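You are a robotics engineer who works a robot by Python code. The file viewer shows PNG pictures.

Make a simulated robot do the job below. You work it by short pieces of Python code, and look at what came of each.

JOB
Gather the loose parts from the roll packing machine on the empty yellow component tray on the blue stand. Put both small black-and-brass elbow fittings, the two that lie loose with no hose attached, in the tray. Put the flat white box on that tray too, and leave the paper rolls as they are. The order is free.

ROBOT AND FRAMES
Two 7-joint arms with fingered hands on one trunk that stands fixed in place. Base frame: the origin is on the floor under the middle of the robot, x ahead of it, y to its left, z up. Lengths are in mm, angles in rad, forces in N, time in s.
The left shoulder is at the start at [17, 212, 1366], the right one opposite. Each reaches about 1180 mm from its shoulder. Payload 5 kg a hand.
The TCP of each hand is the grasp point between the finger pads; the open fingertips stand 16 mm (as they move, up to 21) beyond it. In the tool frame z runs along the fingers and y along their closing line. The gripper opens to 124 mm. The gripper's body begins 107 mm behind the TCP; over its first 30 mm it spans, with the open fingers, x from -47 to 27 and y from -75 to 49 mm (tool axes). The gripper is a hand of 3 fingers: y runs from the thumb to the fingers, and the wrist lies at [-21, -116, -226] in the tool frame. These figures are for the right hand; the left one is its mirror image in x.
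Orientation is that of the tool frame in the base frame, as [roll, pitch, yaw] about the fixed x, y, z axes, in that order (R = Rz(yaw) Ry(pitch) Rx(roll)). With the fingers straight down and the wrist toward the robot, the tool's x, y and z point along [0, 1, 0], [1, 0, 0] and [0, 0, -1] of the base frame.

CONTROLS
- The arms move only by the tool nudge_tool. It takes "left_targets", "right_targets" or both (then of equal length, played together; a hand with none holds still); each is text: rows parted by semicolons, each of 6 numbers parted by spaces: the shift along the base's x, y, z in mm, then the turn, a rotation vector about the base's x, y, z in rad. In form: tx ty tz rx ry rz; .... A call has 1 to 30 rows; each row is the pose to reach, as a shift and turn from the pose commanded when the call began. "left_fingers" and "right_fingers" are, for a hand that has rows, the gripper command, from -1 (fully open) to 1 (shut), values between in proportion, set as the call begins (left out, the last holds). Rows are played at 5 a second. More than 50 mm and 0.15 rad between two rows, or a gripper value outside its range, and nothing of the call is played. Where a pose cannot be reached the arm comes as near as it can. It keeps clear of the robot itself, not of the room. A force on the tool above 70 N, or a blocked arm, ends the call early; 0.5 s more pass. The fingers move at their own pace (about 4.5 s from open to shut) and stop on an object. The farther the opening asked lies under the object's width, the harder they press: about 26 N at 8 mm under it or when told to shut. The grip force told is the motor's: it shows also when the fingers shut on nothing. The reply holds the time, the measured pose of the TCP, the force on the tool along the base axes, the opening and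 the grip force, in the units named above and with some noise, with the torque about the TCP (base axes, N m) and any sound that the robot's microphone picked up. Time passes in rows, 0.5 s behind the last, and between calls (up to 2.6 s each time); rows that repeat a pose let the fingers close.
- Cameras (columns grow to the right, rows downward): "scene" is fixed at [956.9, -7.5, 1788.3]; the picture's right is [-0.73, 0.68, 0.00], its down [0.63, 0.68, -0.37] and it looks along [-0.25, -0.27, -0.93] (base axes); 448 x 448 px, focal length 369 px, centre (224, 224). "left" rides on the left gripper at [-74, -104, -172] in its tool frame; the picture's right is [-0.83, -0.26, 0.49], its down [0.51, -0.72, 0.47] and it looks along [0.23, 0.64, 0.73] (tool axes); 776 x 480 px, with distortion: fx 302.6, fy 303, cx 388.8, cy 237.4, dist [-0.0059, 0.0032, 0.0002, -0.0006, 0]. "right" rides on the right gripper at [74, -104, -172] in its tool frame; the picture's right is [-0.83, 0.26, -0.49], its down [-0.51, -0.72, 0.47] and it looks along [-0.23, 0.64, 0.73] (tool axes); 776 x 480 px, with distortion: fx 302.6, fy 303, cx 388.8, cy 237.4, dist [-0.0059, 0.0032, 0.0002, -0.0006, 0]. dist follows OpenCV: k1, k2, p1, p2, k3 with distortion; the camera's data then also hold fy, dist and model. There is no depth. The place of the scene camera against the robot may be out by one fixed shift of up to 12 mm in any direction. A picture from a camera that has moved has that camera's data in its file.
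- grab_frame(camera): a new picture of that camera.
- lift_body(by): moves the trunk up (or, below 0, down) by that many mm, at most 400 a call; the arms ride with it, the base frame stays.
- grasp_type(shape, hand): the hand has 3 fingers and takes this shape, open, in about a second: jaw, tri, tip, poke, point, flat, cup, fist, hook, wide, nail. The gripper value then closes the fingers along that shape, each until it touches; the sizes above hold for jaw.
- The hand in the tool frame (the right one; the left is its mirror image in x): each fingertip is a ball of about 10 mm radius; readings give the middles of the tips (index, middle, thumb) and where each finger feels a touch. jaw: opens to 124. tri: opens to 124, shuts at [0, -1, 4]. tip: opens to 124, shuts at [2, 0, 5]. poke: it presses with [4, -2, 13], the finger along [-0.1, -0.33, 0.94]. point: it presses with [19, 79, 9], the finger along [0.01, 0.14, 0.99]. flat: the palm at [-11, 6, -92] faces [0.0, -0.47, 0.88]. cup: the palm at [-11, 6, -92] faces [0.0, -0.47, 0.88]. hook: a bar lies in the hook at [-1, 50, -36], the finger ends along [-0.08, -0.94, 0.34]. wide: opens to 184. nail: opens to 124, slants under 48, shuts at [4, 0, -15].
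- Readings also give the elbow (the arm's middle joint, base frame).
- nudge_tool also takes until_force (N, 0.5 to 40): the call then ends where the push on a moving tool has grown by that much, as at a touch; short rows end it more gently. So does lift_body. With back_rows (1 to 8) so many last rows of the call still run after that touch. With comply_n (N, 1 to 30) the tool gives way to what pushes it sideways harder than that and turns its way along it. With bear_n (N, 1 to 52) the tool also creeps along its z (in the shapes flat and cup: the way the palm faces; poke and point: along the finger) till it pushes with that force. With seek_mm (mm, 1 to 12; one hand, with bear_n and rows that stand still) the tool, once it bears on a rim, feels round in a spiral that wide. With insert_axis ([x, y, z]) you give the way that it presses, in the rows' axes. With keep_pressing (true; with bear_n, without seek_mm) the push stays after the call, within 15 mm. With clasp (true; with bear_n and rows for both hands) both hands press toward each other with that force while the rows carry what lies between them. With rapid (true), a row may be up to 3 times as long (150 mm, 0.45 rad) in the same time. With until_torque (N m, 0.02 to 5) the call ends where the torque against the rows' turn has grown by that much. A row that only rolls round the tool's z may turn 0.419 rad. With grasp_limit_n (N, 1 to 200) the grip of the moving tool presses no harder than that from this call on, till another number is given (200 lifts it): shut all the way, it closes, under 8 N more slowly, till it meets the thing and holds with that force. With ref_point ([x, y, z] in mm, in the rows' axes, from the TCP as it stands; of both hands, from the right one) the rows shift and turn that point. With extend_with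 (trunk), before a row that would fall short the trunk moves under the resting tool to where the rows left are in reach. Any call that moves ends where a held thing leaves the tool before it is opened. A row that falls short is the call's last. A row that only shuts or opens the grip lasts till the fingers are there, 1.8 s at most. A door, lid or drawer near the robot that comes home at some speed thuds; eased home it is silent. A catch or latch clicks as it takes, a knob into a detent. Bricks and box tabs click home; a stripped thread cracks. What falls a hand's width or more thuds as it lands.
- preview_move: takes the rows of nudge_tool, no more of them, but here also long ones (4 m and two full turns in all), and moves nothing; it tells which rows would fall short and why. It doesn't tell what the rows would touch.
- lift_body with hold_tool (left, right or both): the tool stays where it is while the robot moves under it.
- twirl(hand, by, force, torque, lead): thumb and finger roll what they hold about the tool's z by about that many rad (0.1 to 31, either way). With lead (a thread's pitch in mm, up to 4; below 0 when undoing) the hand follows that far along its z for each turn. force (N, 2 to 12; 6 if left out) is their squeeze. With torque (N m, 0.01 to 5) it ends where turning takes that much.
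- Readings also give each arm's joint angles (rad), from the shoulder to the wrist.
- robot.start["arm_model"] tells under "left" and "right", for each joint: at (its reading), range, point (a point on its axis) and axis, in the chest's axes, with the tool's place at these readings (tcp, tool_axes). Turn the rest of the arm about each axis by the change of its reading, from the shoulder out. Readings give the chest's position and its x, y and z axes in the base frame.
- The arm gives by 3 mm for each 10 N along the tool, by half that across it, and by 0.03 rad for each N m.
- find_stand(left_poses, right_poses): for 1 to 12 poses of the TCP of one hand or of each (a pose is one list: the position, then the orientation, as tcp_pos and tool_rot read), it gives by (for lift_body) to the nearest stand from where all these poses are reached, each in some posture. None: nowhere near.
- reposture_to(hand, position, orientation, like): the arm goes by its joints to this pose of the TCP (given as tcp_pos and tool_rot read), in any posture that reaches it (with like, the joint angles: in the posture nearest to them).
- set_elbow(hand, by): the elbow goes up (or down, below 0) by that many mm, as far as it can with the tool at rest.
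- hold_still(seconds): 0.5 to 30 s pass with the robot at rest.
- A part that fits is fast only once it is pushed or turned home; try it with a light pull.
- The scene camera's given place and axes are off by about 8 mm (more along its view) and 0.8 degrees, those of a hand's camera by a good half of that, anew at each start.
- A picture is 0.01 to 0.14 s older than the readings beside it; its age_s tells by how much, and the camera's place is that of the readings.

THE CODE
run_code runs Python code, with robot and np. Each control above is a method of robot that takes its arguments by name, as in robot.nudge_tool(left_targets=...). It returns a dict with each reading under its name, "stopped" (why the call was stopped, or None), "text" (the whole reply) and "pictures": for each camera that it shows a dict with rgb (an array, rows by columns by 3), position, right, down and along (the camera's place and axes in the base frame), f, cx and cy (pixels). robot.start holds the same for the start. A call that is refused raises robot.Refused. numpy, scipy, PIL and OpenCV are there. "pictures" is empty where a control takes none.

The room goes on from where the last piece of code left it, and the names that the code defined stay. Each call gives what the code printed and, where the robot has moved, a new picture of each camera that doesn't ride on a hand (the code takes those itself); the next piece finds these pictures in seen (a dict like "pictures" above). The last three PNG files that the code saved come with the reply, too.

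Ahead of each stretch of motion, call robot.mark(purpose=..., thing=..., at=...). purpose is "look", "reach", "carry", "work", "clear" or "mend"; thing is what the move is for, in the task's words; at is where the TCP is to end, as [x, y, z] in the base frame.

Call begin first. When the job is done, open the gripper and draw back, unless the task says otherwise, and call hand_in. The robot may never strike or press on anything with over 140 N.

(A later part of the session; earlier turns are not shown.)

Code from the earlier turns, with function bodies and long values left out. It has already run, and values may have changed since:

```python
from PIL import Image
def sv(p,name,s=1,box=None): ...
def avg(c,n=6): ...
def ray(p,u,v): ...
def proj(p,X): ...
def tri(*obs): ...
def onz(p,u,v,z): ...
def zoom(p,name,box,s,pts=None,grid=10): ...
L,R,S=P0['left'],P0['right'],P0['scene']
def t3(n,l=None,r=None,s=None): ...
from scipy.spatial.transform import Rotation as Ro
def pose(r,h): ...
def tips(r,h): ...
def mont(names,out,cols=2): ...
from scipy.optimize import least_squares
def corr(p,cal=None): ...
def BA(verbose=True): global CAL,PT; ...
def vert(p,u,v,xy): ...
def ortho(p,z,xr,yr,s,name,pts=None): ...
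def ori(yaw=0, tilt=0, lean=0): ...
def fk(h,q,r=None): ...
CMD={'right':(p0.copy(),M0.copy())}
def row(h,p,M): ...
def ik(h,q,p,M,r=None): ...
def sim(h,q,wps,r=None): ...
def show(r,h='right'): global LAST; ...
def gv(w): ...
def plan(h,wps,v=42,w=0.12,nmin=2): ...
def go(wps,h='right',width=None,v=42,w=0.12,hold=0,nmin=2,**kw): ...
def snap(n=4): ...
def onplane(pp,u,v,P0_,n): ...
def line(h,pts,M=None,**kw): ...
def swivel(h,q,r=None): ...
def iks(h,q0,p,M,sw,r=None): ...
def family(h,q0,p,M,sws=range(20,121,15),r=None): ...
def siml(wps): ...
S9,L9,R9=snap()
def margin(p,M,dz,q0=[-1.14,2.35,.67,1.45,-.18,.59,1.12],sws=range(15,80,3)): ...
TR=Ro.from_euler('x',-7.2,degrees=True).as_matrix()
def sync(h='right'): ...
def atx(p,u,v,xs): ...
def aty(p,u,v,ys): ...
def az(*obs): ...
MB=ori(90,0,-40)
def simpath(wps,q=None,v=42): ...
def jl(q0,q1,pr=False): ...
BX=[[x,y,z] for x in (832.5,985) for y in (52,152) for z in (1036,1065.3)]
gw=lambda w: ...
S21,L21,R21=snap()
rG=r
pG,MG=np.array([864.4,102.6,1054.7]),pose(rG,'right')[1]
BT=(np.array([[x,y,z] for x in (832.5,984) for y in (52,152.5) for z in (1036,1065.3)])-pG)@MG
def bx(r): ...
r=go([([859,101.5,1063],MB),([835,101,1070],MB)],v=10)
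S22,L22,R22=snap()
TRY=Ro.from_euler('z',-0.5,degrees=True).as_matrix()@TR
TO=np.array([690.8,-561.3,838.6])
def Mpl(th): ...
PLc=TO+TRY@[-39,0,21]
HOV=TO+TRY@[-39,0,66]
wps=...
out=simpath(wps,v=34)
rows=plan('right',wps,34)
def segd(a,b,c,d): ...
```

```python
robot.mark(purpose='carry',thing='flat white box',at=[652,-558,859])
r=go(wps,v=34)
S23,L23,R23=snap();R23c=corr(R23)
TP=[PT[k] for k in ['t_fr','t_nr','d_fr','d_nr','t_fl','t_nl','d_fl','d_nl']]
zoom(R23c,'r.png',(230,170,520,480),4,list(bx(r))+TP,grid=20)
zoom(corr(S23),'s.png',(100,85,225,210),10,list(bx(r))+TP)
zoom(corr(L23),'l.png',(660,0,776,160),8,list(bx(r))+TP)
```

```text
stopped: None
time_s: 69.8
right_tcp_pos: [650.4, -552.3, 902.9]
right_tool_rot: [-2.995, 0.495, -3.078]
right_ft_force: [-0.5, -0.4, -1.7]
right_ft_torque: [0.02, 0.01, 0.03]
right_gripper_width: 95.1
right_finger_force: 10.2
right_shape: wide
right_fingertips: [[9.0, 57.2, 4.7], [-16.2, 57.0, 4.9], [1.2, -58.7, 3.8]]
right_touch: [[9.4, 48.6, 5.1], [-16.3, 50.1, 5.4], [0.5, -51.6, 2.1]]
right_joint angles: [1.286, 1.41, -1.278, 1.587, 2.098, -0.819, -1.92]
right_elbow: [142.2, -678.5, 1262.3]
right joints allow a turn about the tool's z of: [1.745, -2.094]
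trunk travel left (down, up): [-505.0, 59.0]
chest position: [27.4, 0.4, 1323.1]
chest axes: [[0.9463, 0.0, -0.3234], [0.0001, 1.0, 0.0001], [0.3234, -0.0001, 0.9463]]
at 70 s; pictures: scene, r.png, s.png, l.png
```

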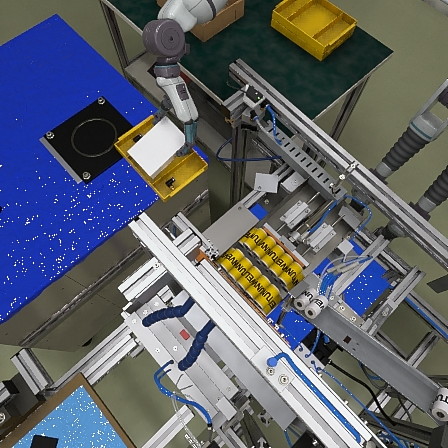

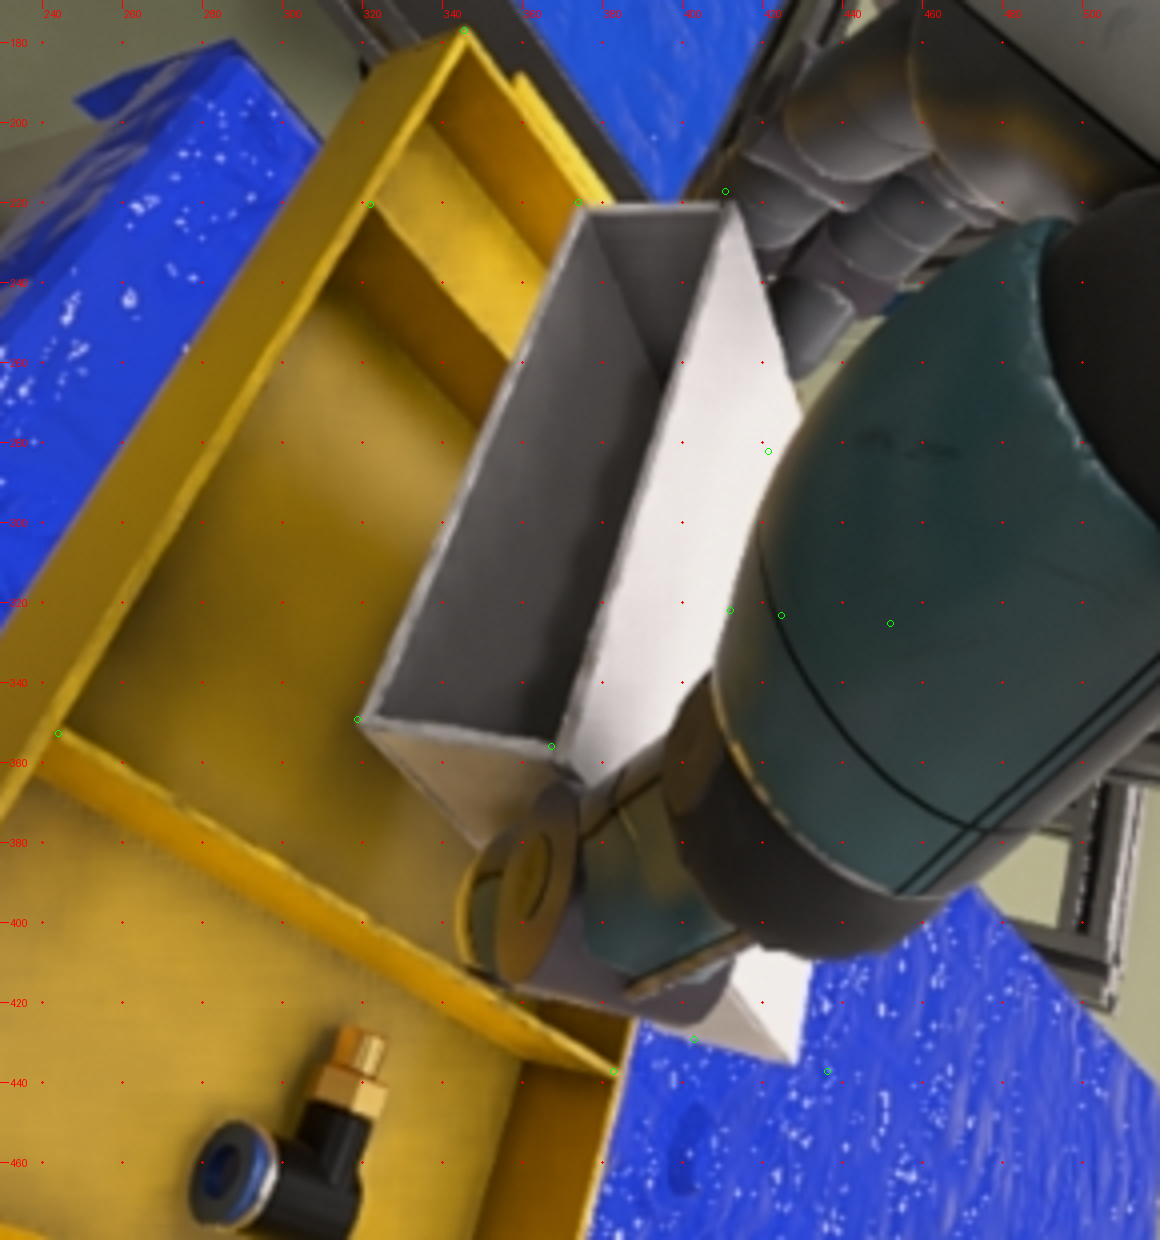

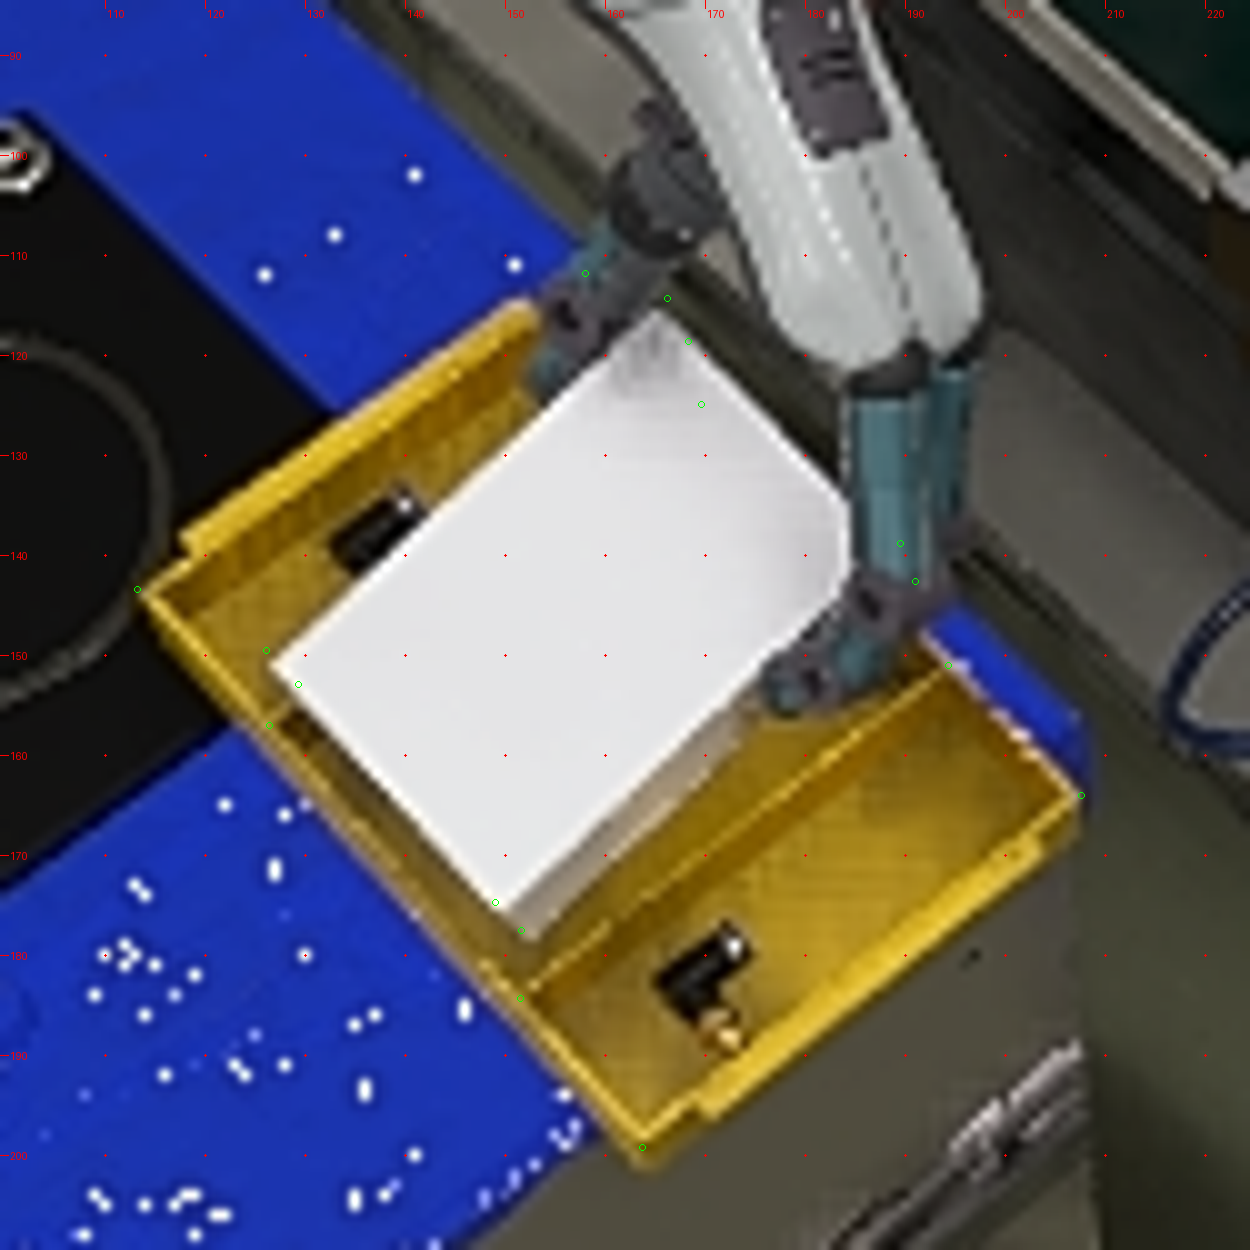

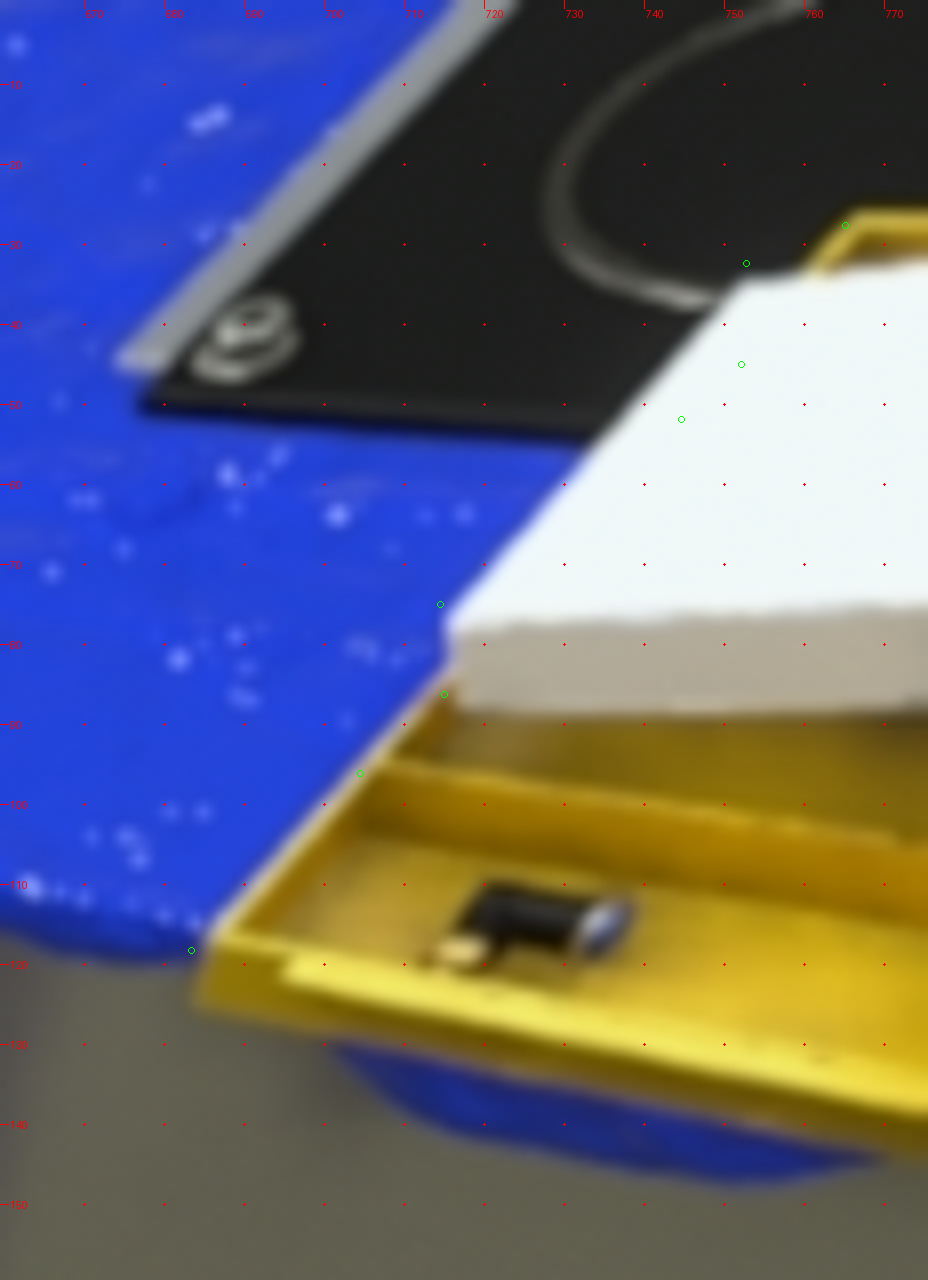

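```python
def fitbox(obs,x0):
    def corners(x):
        Lx,Wy=x[6],x[7]
        B=np.array([[a,b,c] for a in (0,Lx) for b in (-Wy/2,Wy/2) for c in (0,29.5)])
        return x[:3]+B@Ro.from_rotvec(x[3:6]).as_matrix().T
    def f(x):
        W=TO+corners(x)@TRY.T
        return np.concatenate([(proj(p,W[i])[0]-[u,v])/s for p,i,u,v,s in obs]+[[(x[6]-151)/2,(x[7]-100.5)/1]])
    s=least_squares(f,x0,x_scale='jac');print('cost',s.cost.round(1),s.x.round(3));print(corners(s.x).round(1));return s.x
S23c,L23c=corr(S23),corr(L23)
obs=[(R23c,0,319,350,1),(R23c,1,371,357,1),(R23c,2,375,220.5,1),(R23c,3,413,219.5,1),(R23c,5,428.5,435.5,1),
(S23c,5,126.3,151,.5),(S23c,7,149.8,175.7,.5),(S23c,6,152.2,178.8,.5),(S23c,1,165.6,115,.5),(L23c,5,751,35.8,1.5),(L23c,7,713.8,79.5,1.5),(L23c,6,714.5,90,1.5)]
xb=fitbox(obs,[-77,0,54,0,.2,0,151,100.5])
print('tray',((np.array(TP)-TO)@TRY).round(1));print('tips',((tips(r,'right')-TO)@TRY).round(1),((pose(r,'right')[0]-TO)@TRY).round(1))
for u,v in [(245,351),(279,289),(323,220),(383,437),(375,478)]: print(((onplane(R23c,u,v,TO,TRY[:,2])-TO)@TRY).round(1))
```

```text
cost 3.6 [-74.494   0.466  52.777  -0.007   0.247   0.001 151.176 100.749]
[[-74.4 -49.9  53.1]
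 [-67.2 -49.7  81.7]
 [-74.6  50.8  52.4]
 [-67.4  51.   81. ]
 [ 72.2 -49.9  16.1]
 [ 79.4 -49.7  44.7]
 [ 72.   50.8  15.4]
 [ 79.2  51.1  44. ]]
tray [[  85.4 -116.3   -0.4]
 [ -85.5 -116.    -1.4]
 [  83.3  -57.4   -1.3]
 [ -82.9  -57.6    0.4]
 [  85.2  115.4   -1.1]
 [ -85.3  115.1    1. ]
 [  82.7   57.8    0.6]
 [ -83.    57.     0.6]]
tips [[-46.3  57.7  56.3]
 [-24.   57.6  68.2]
 [-39.6 -58.2  61.2]] [-40.5   0.5  64.9]
[-82.8 -56.4   0. ]
[-84.5 -12.8  -0. ]
[-82.3  58.7   0. ]
[ 81.4 -57.5   0. ]
[ 84.2 -86.9   0. ]
at 70 s; pictures: none, as the robot has not moved
```

```python
rows=[(TO+TRY@[-39.3,0,n],Mpl(th)) for n,th in [(61,11),(56,10.5),(51,10),(46,9.5),(41,9),(36,8.7),(31,8.7),(27,8.7),(24.5,8.7),(23,8.7),(22,8.7),(21.3,8.7)]]
r=robot.nudge_tool(right_targets=';'.join(row('right',*x) for x in rows),until_force=2);show(r)
CMD['right']=(pose(r,'right')[0],Mpl(8.7)) if r['stopped'] else rows[-1]
S24,L24,R24=snap();R24c=corr(R24)
print('tips',((tips(r,'right')-TO)@TRY).round(1),((pose(r,'right')[0]-TO)@TRY).round(1))
zoom(R24c,'r.png',(250,130,520,460),4,TP,grid=20)
zoom(corr(S24),'s.png',(100,85,225,210),9,TP)
zoom(corr(L24),'l.png',(660,0,776,160),6,TP)
```

```text
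stopped: None
time_s: 72.6
right_tcp_pos: [652.4, -558.8, 860.2]
right_tool_rot: [-2.996, 0.54, -3.078]
right_ft_force: [0.2, -0.4, -1.6]
right_ft_torque: [0.0, 0.05, 0.0]
right_gripper_width: 95.1
right_finger_force: 10.6
right_shape: wide
right_fingertips: [[9.0, 57.2, 4.7], [-16.2, 57.0, 4.9], [1.2, -58.7, 3.8]]
right_touch: [[8.9, 48.5, 4.6], [-15.5, 49.8, 4.1], [1.2, -50.4, 2.4]]
right_joint angles: [1.206, 1.391, -1.276, 1.546, 2.162, -0.731, -2.042]
right_elbow: [142.7, -675.9, 1248.4]
right joints allow a turn about the tool's z of: [0.698, -2.269]
trunk travel left (down, up): [-505.0, 59.0]
chest position: [27.3, 0.5, 1323.1]
chest axes: [[0.9463, 0.0, -0.3234], [0.0, 1.0, 0.0], [0.3234, 0.0, 0.9463]]
tips [[-43.5  56.7  13.1]
 [-21.9  56.4  25.9]
 [-37.6 -59.3  17.8]] [-38.4  -0.6  21.7]
at 73 s; pictures: scene, r.png, s.png, l.png
```

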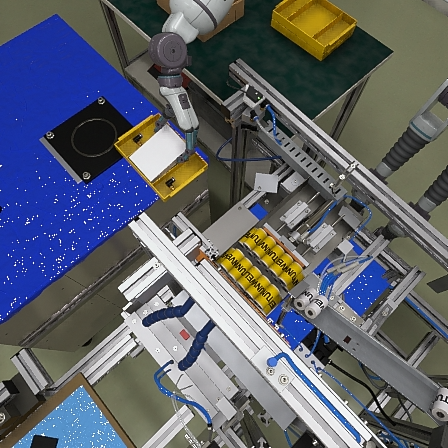

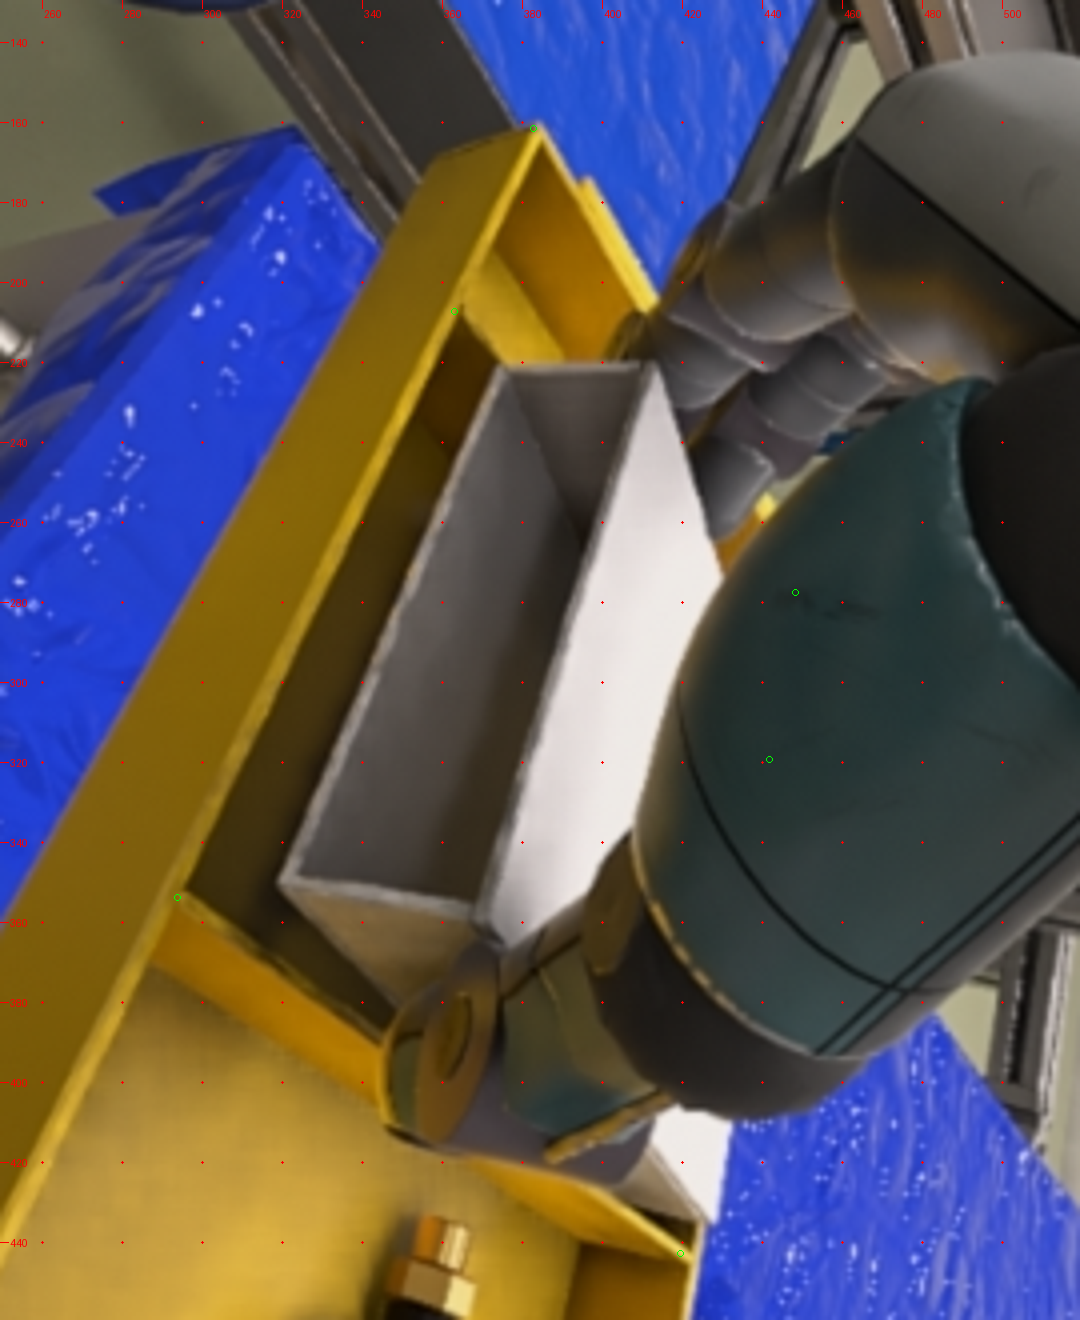

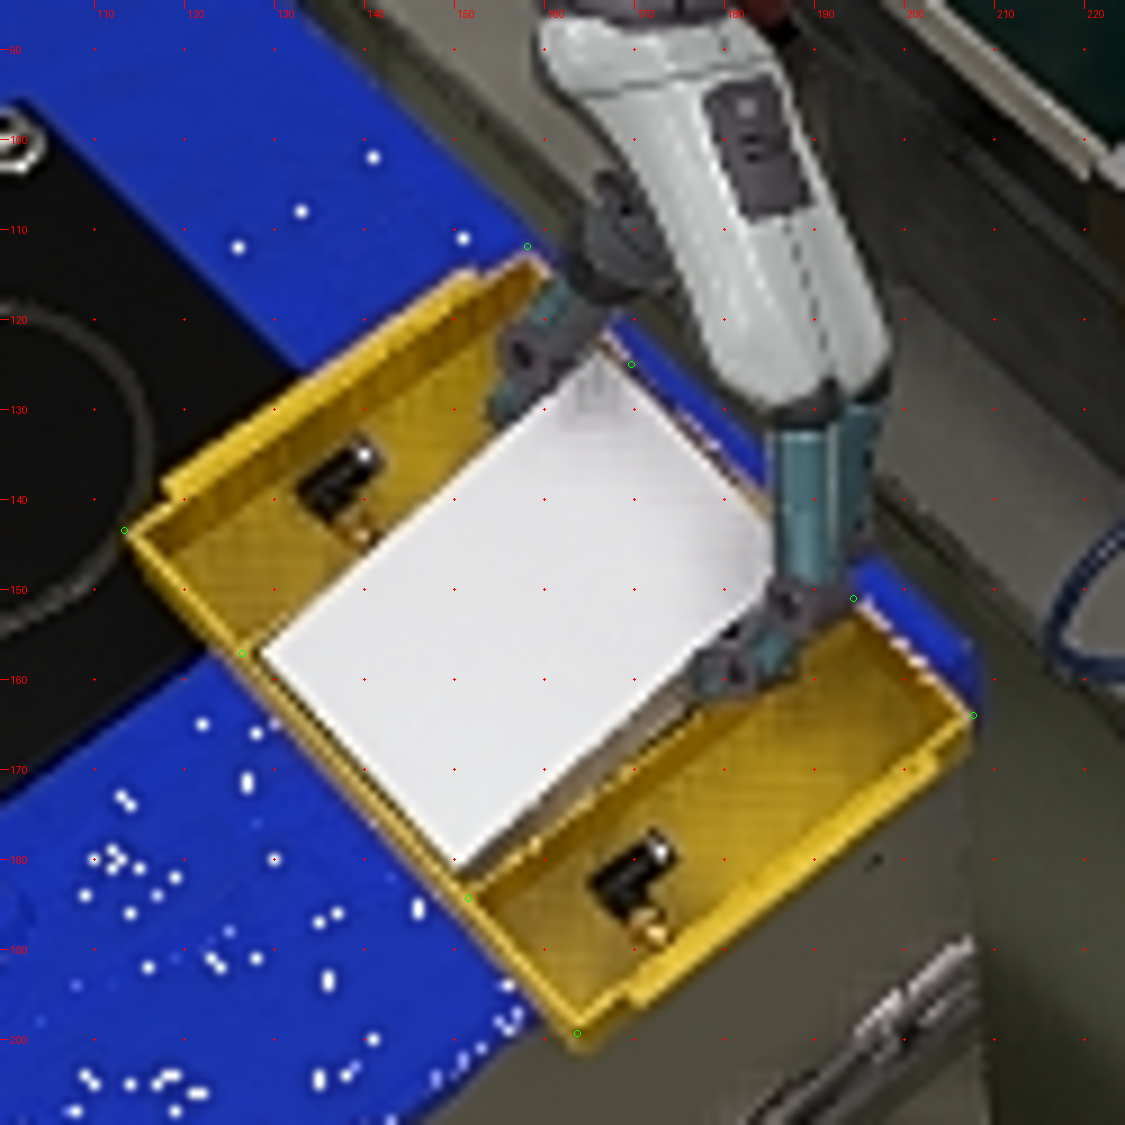

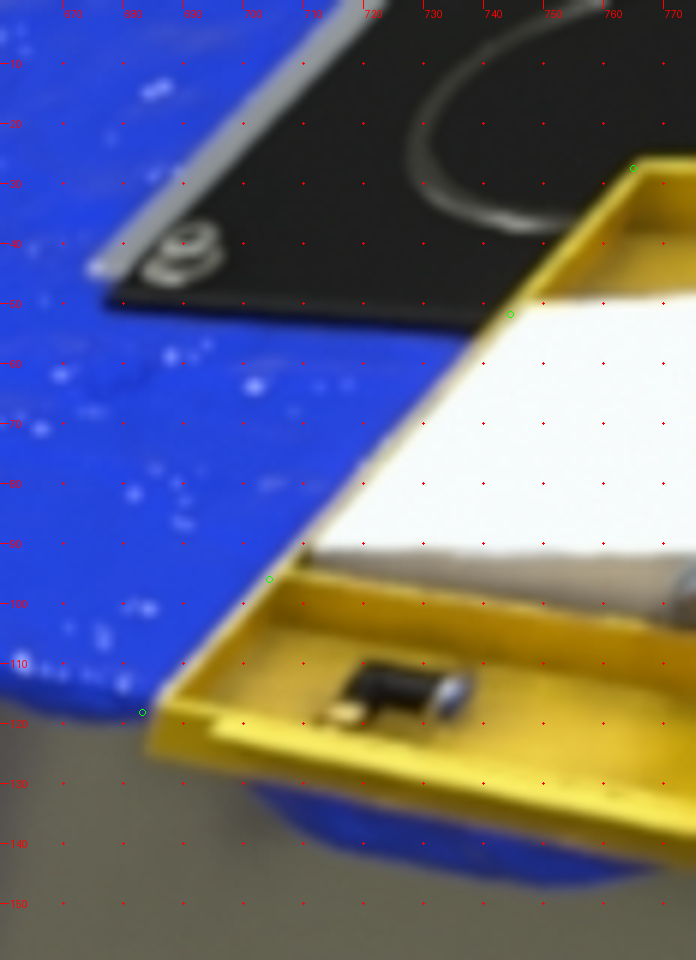

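```python
robot.mark(purpose='clear',thing='flat white box',at=[655,-555,1030])
a,A=CMD['right']
r=line('right',[a],right_fingers=gw(122))
S25,L25,R25=snap()
zoom(corr(R25),'r.png',(250,130,520,460),4,TP,grid=20)
zoom(corr(S25),'s.png',(100,85,225,210),9,TP)
```

```text
stopped: None
time_s: 74.2
right_tcp_pos: [650.6, -557.0, 860.4]
right_tool_rot: [-2.996, 0.54, -3.078]
right_ft_force: [0.5, -0.3, -0.2]
right_mean force: [-0.02, 0.0, -0.38]
right_ft_torque: [0.0, 0.0, -0.05]
right_gripper_width: 123.3
right_finger_force: 0.1
right_shape: wide
right_fingertips: [[9.2, 68.3, 5.5], [-16.3, 70.3, 4.5], [0.2, -70.4, 3.6]]
right_joint angles: [1.204, 1.393, -1.276, 1.55, 2.162, -0.728, -2.044]
right_elbow: [142.7, -675.9, 1248.4]
right joints allow a turn about the tool's z of: [0.698, -2.269]
trunk travel left (down, up): [-505.0, 59.0]
chest position: [27.3, 0.5, 1323.1]
chest axes: [[0.9463, 0.0, -0.3233], [0.0, 1.0, 0.0], [0.3233, 0.0, 0.9463]]
at 74 s; pictures: scene, r.png, s.png
```

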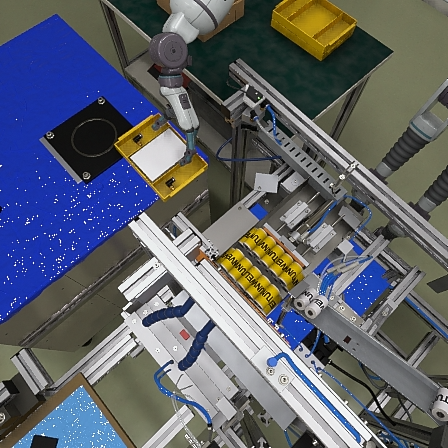

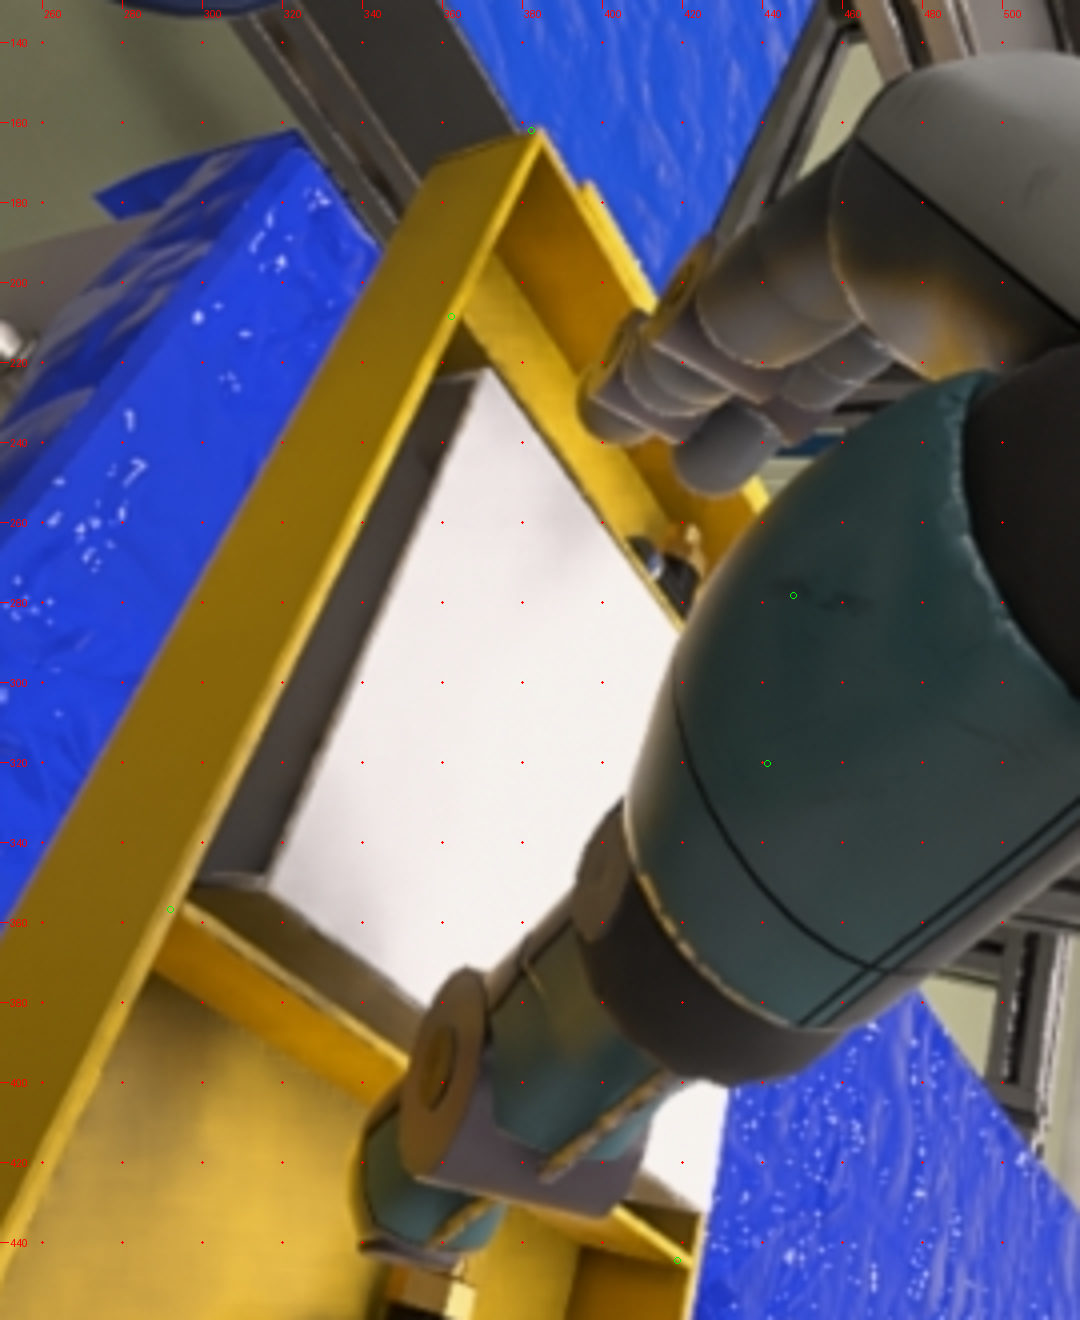

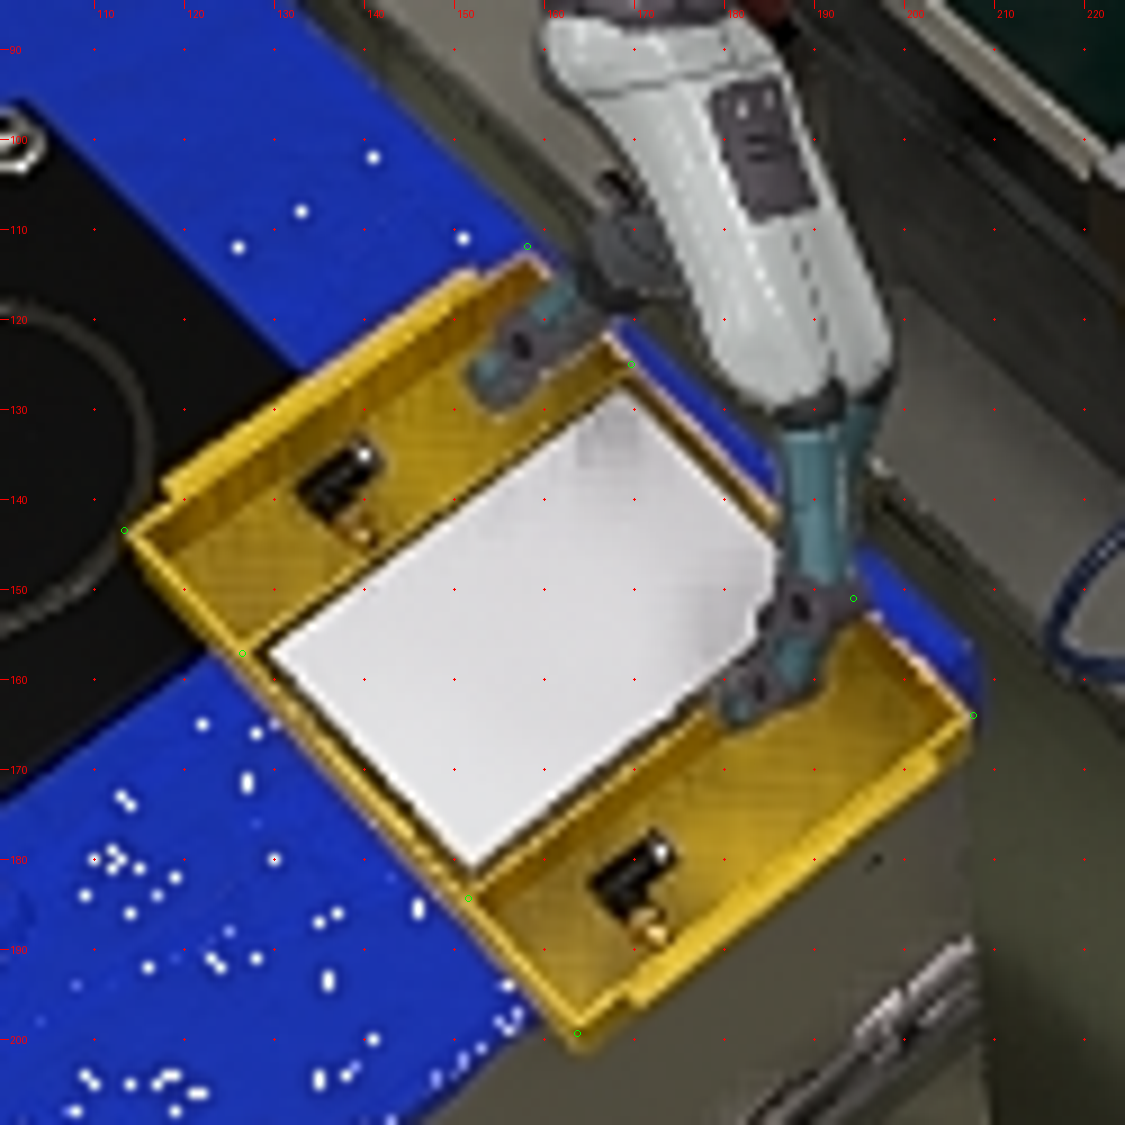

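```python
robot.mark(purpose='clear',thing='flat white box',at=[650,-565,1050])
a,A=CMD['right']
r=go([(a+TRY[:,2]*45,A),([650,-565,1050],A)],v=36)
S26,L26,R26=snap()
sv(S26,'s.png',3);sv(R26,'r.png',2)
d=np.abs(S26['rgb'].astype(int)-S9['rgb'].astype(int)).max(2);d0=np.abs(S26['rgb'].astype(int)-S['rgb'].astype(int)).max(2)
Image.fromarray(np.clip(np.hstack([d0,d])*3,0,255).astype(np.uint8)).resize((1792,896)).save('d.png')
```

```text
stopped: None
time_s: 76.2
right_tcp_pos: [649.7, -565.8, 1050.2]
right_tool_rot: [-2.996, 0.542, -3.079]
right_ft_force: [-0.7, -0.2, 0.6]
right_ft_torque: [-0.02, 0.02, 0.0]
right_gripper_width: 123.3
right_finger_force: 0.0
right_shape: wide
right_fingertips: [[9.2, 68.3, 5.5], [-16.3, 70.3, 4.5], [0.2, -70.4, 3.6]]
right_joint angles: [1.347, 1.506, -1.091, 1.67, 2.073, -0.995, -1.798]
right_elbow: [108.5, -685.3, 1297.7]
right joints allow a turn about the tool's z of: [0.873, -1.92]
trunk travel left (down, up): [-505.0, 59.0]
chest position: [27.3, 0.5, 1323.1]
chest axes: [[0.9463, 0.0, -0.3234], [0.0, 1.0, 0.0], [0.3234, 0.0, 0.9463]]
at 76 s; pictures: scene, s.png, r.png, d.png
```

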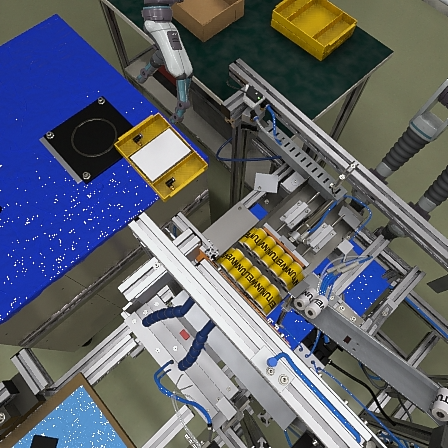

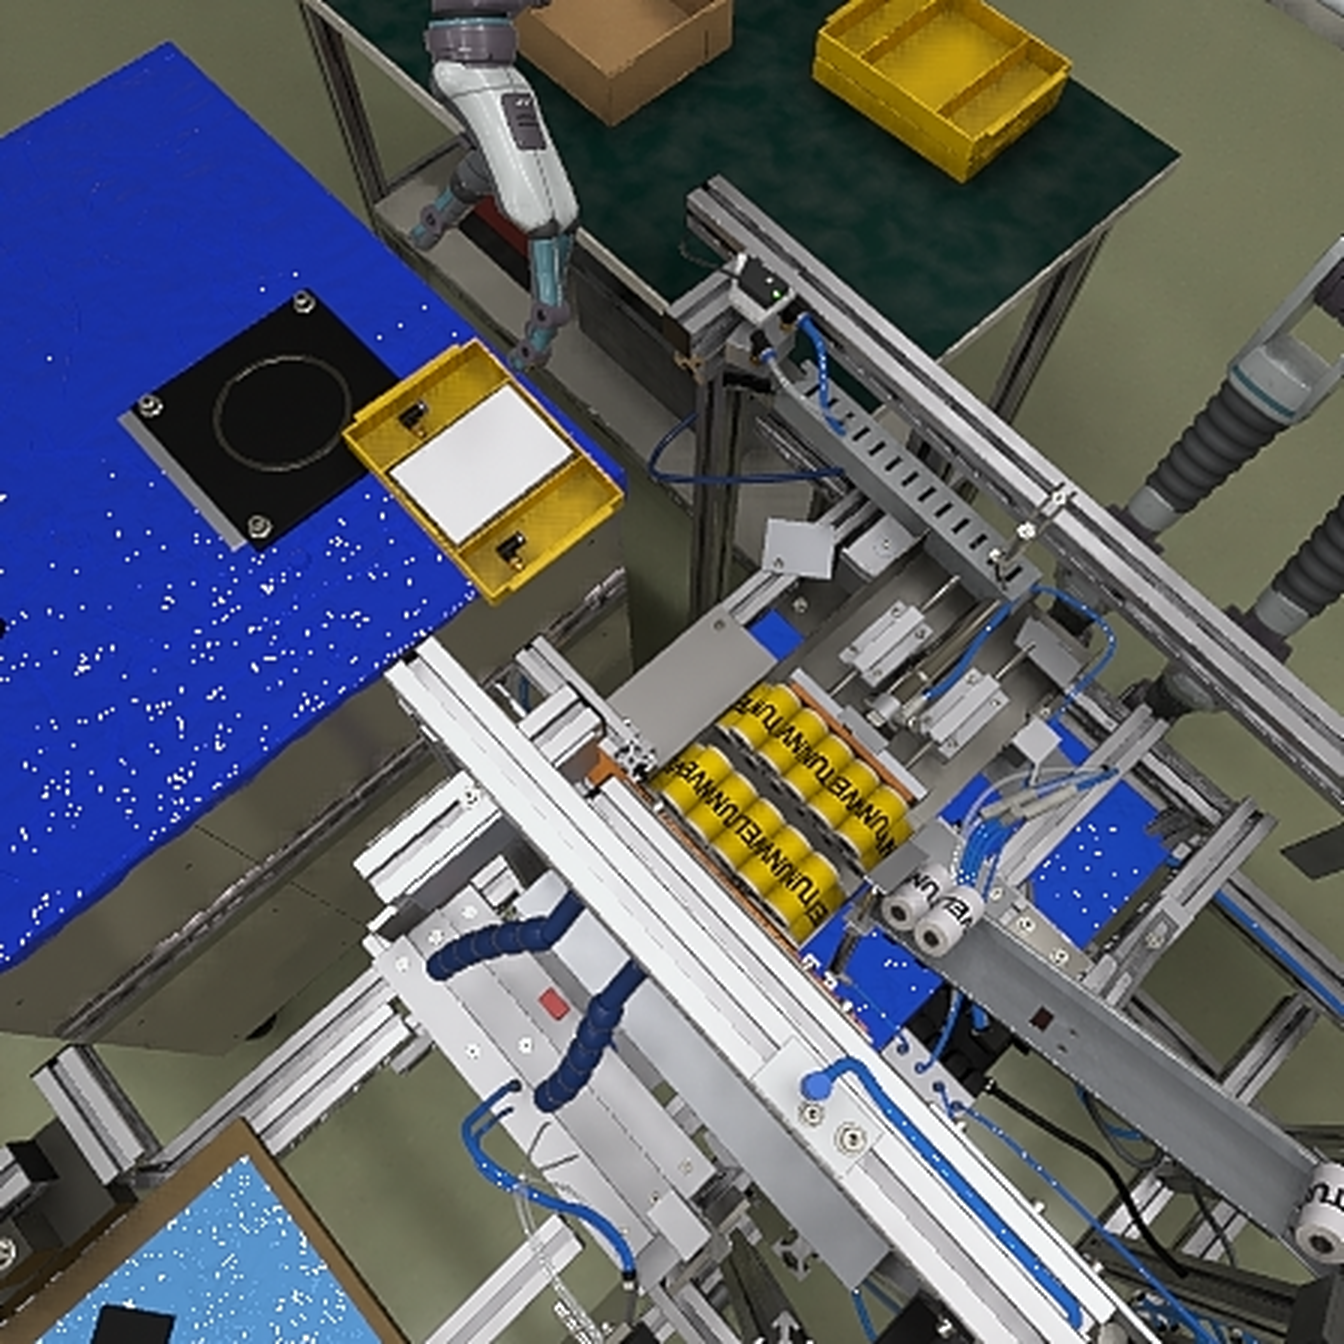

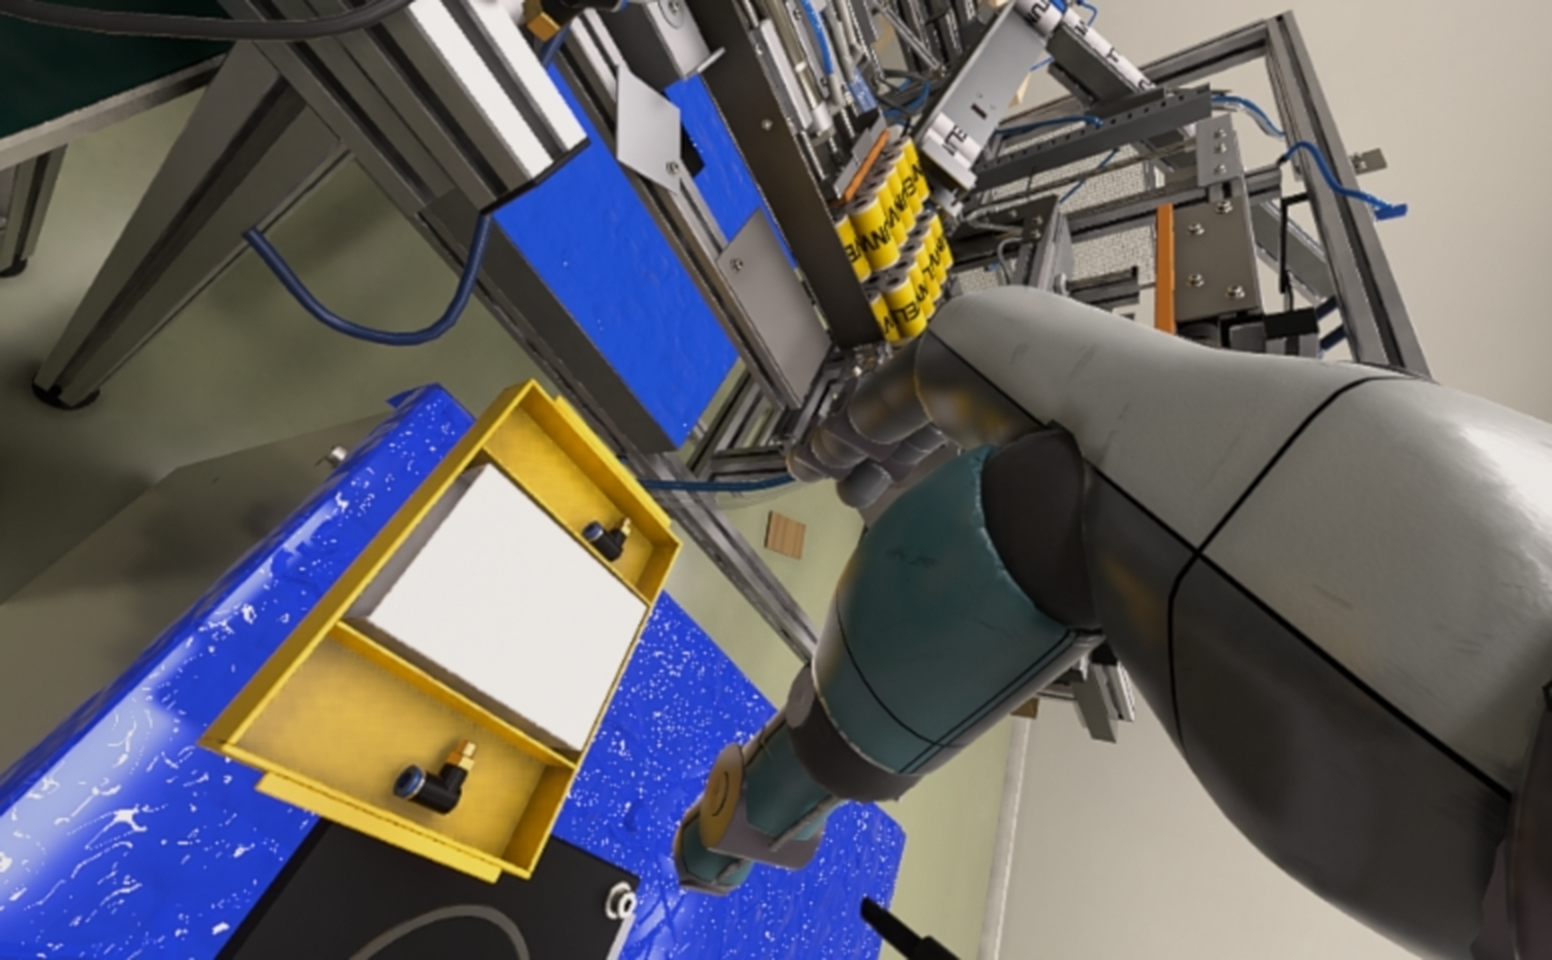

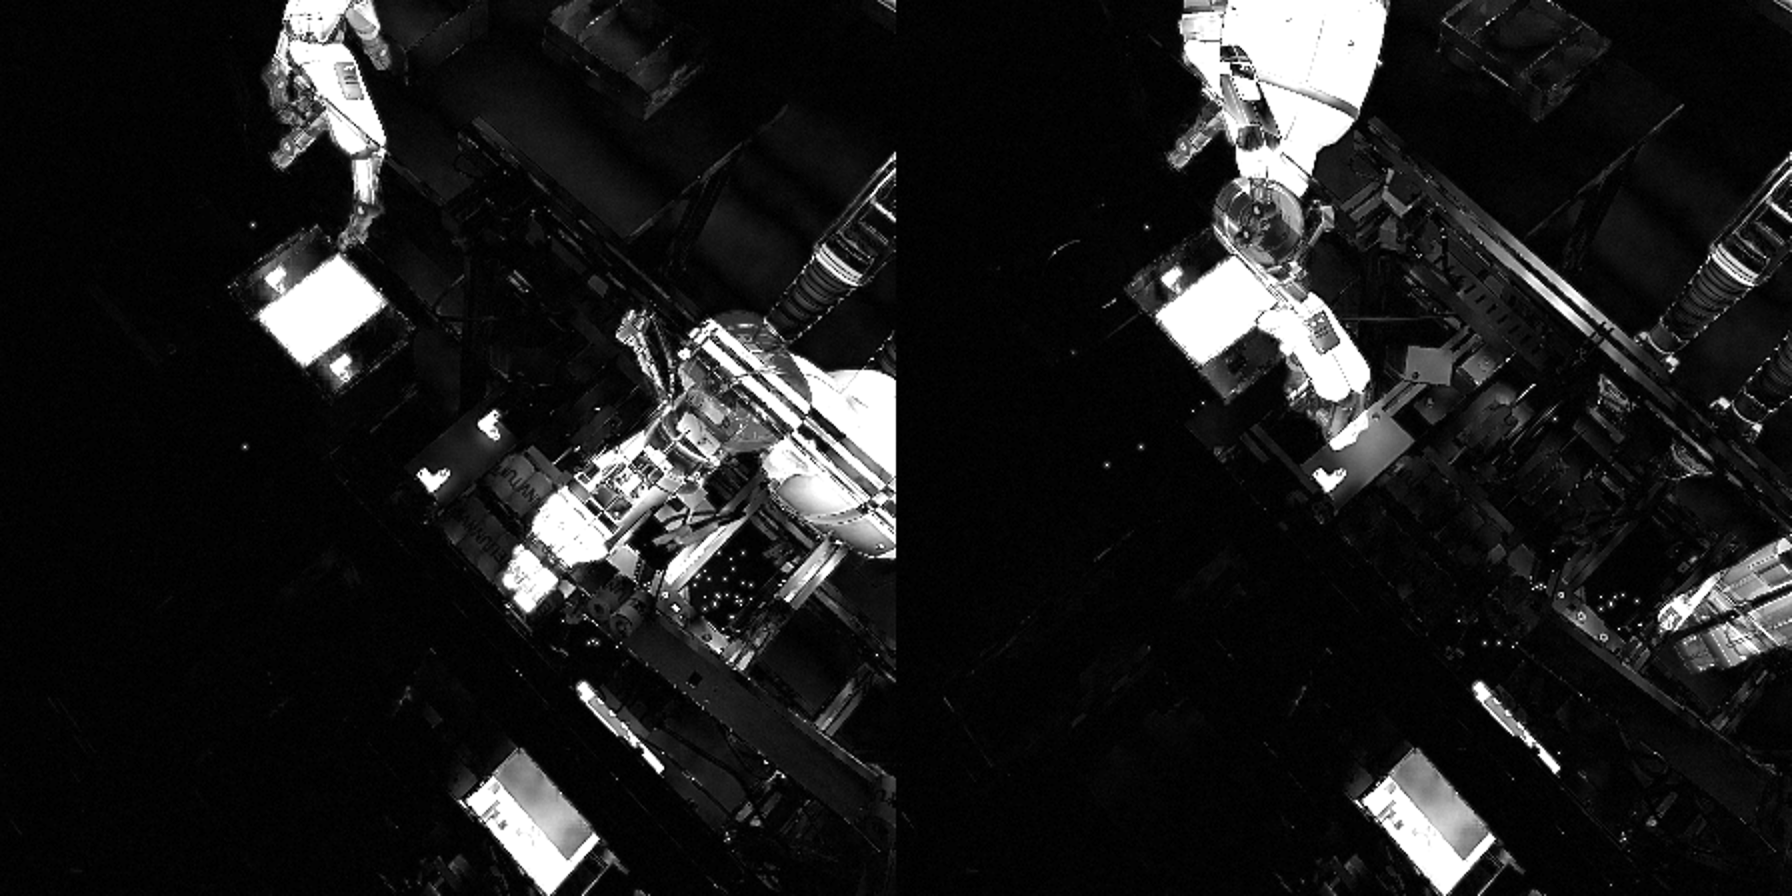

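Request:
hand_in()

```text
Handed in.
```

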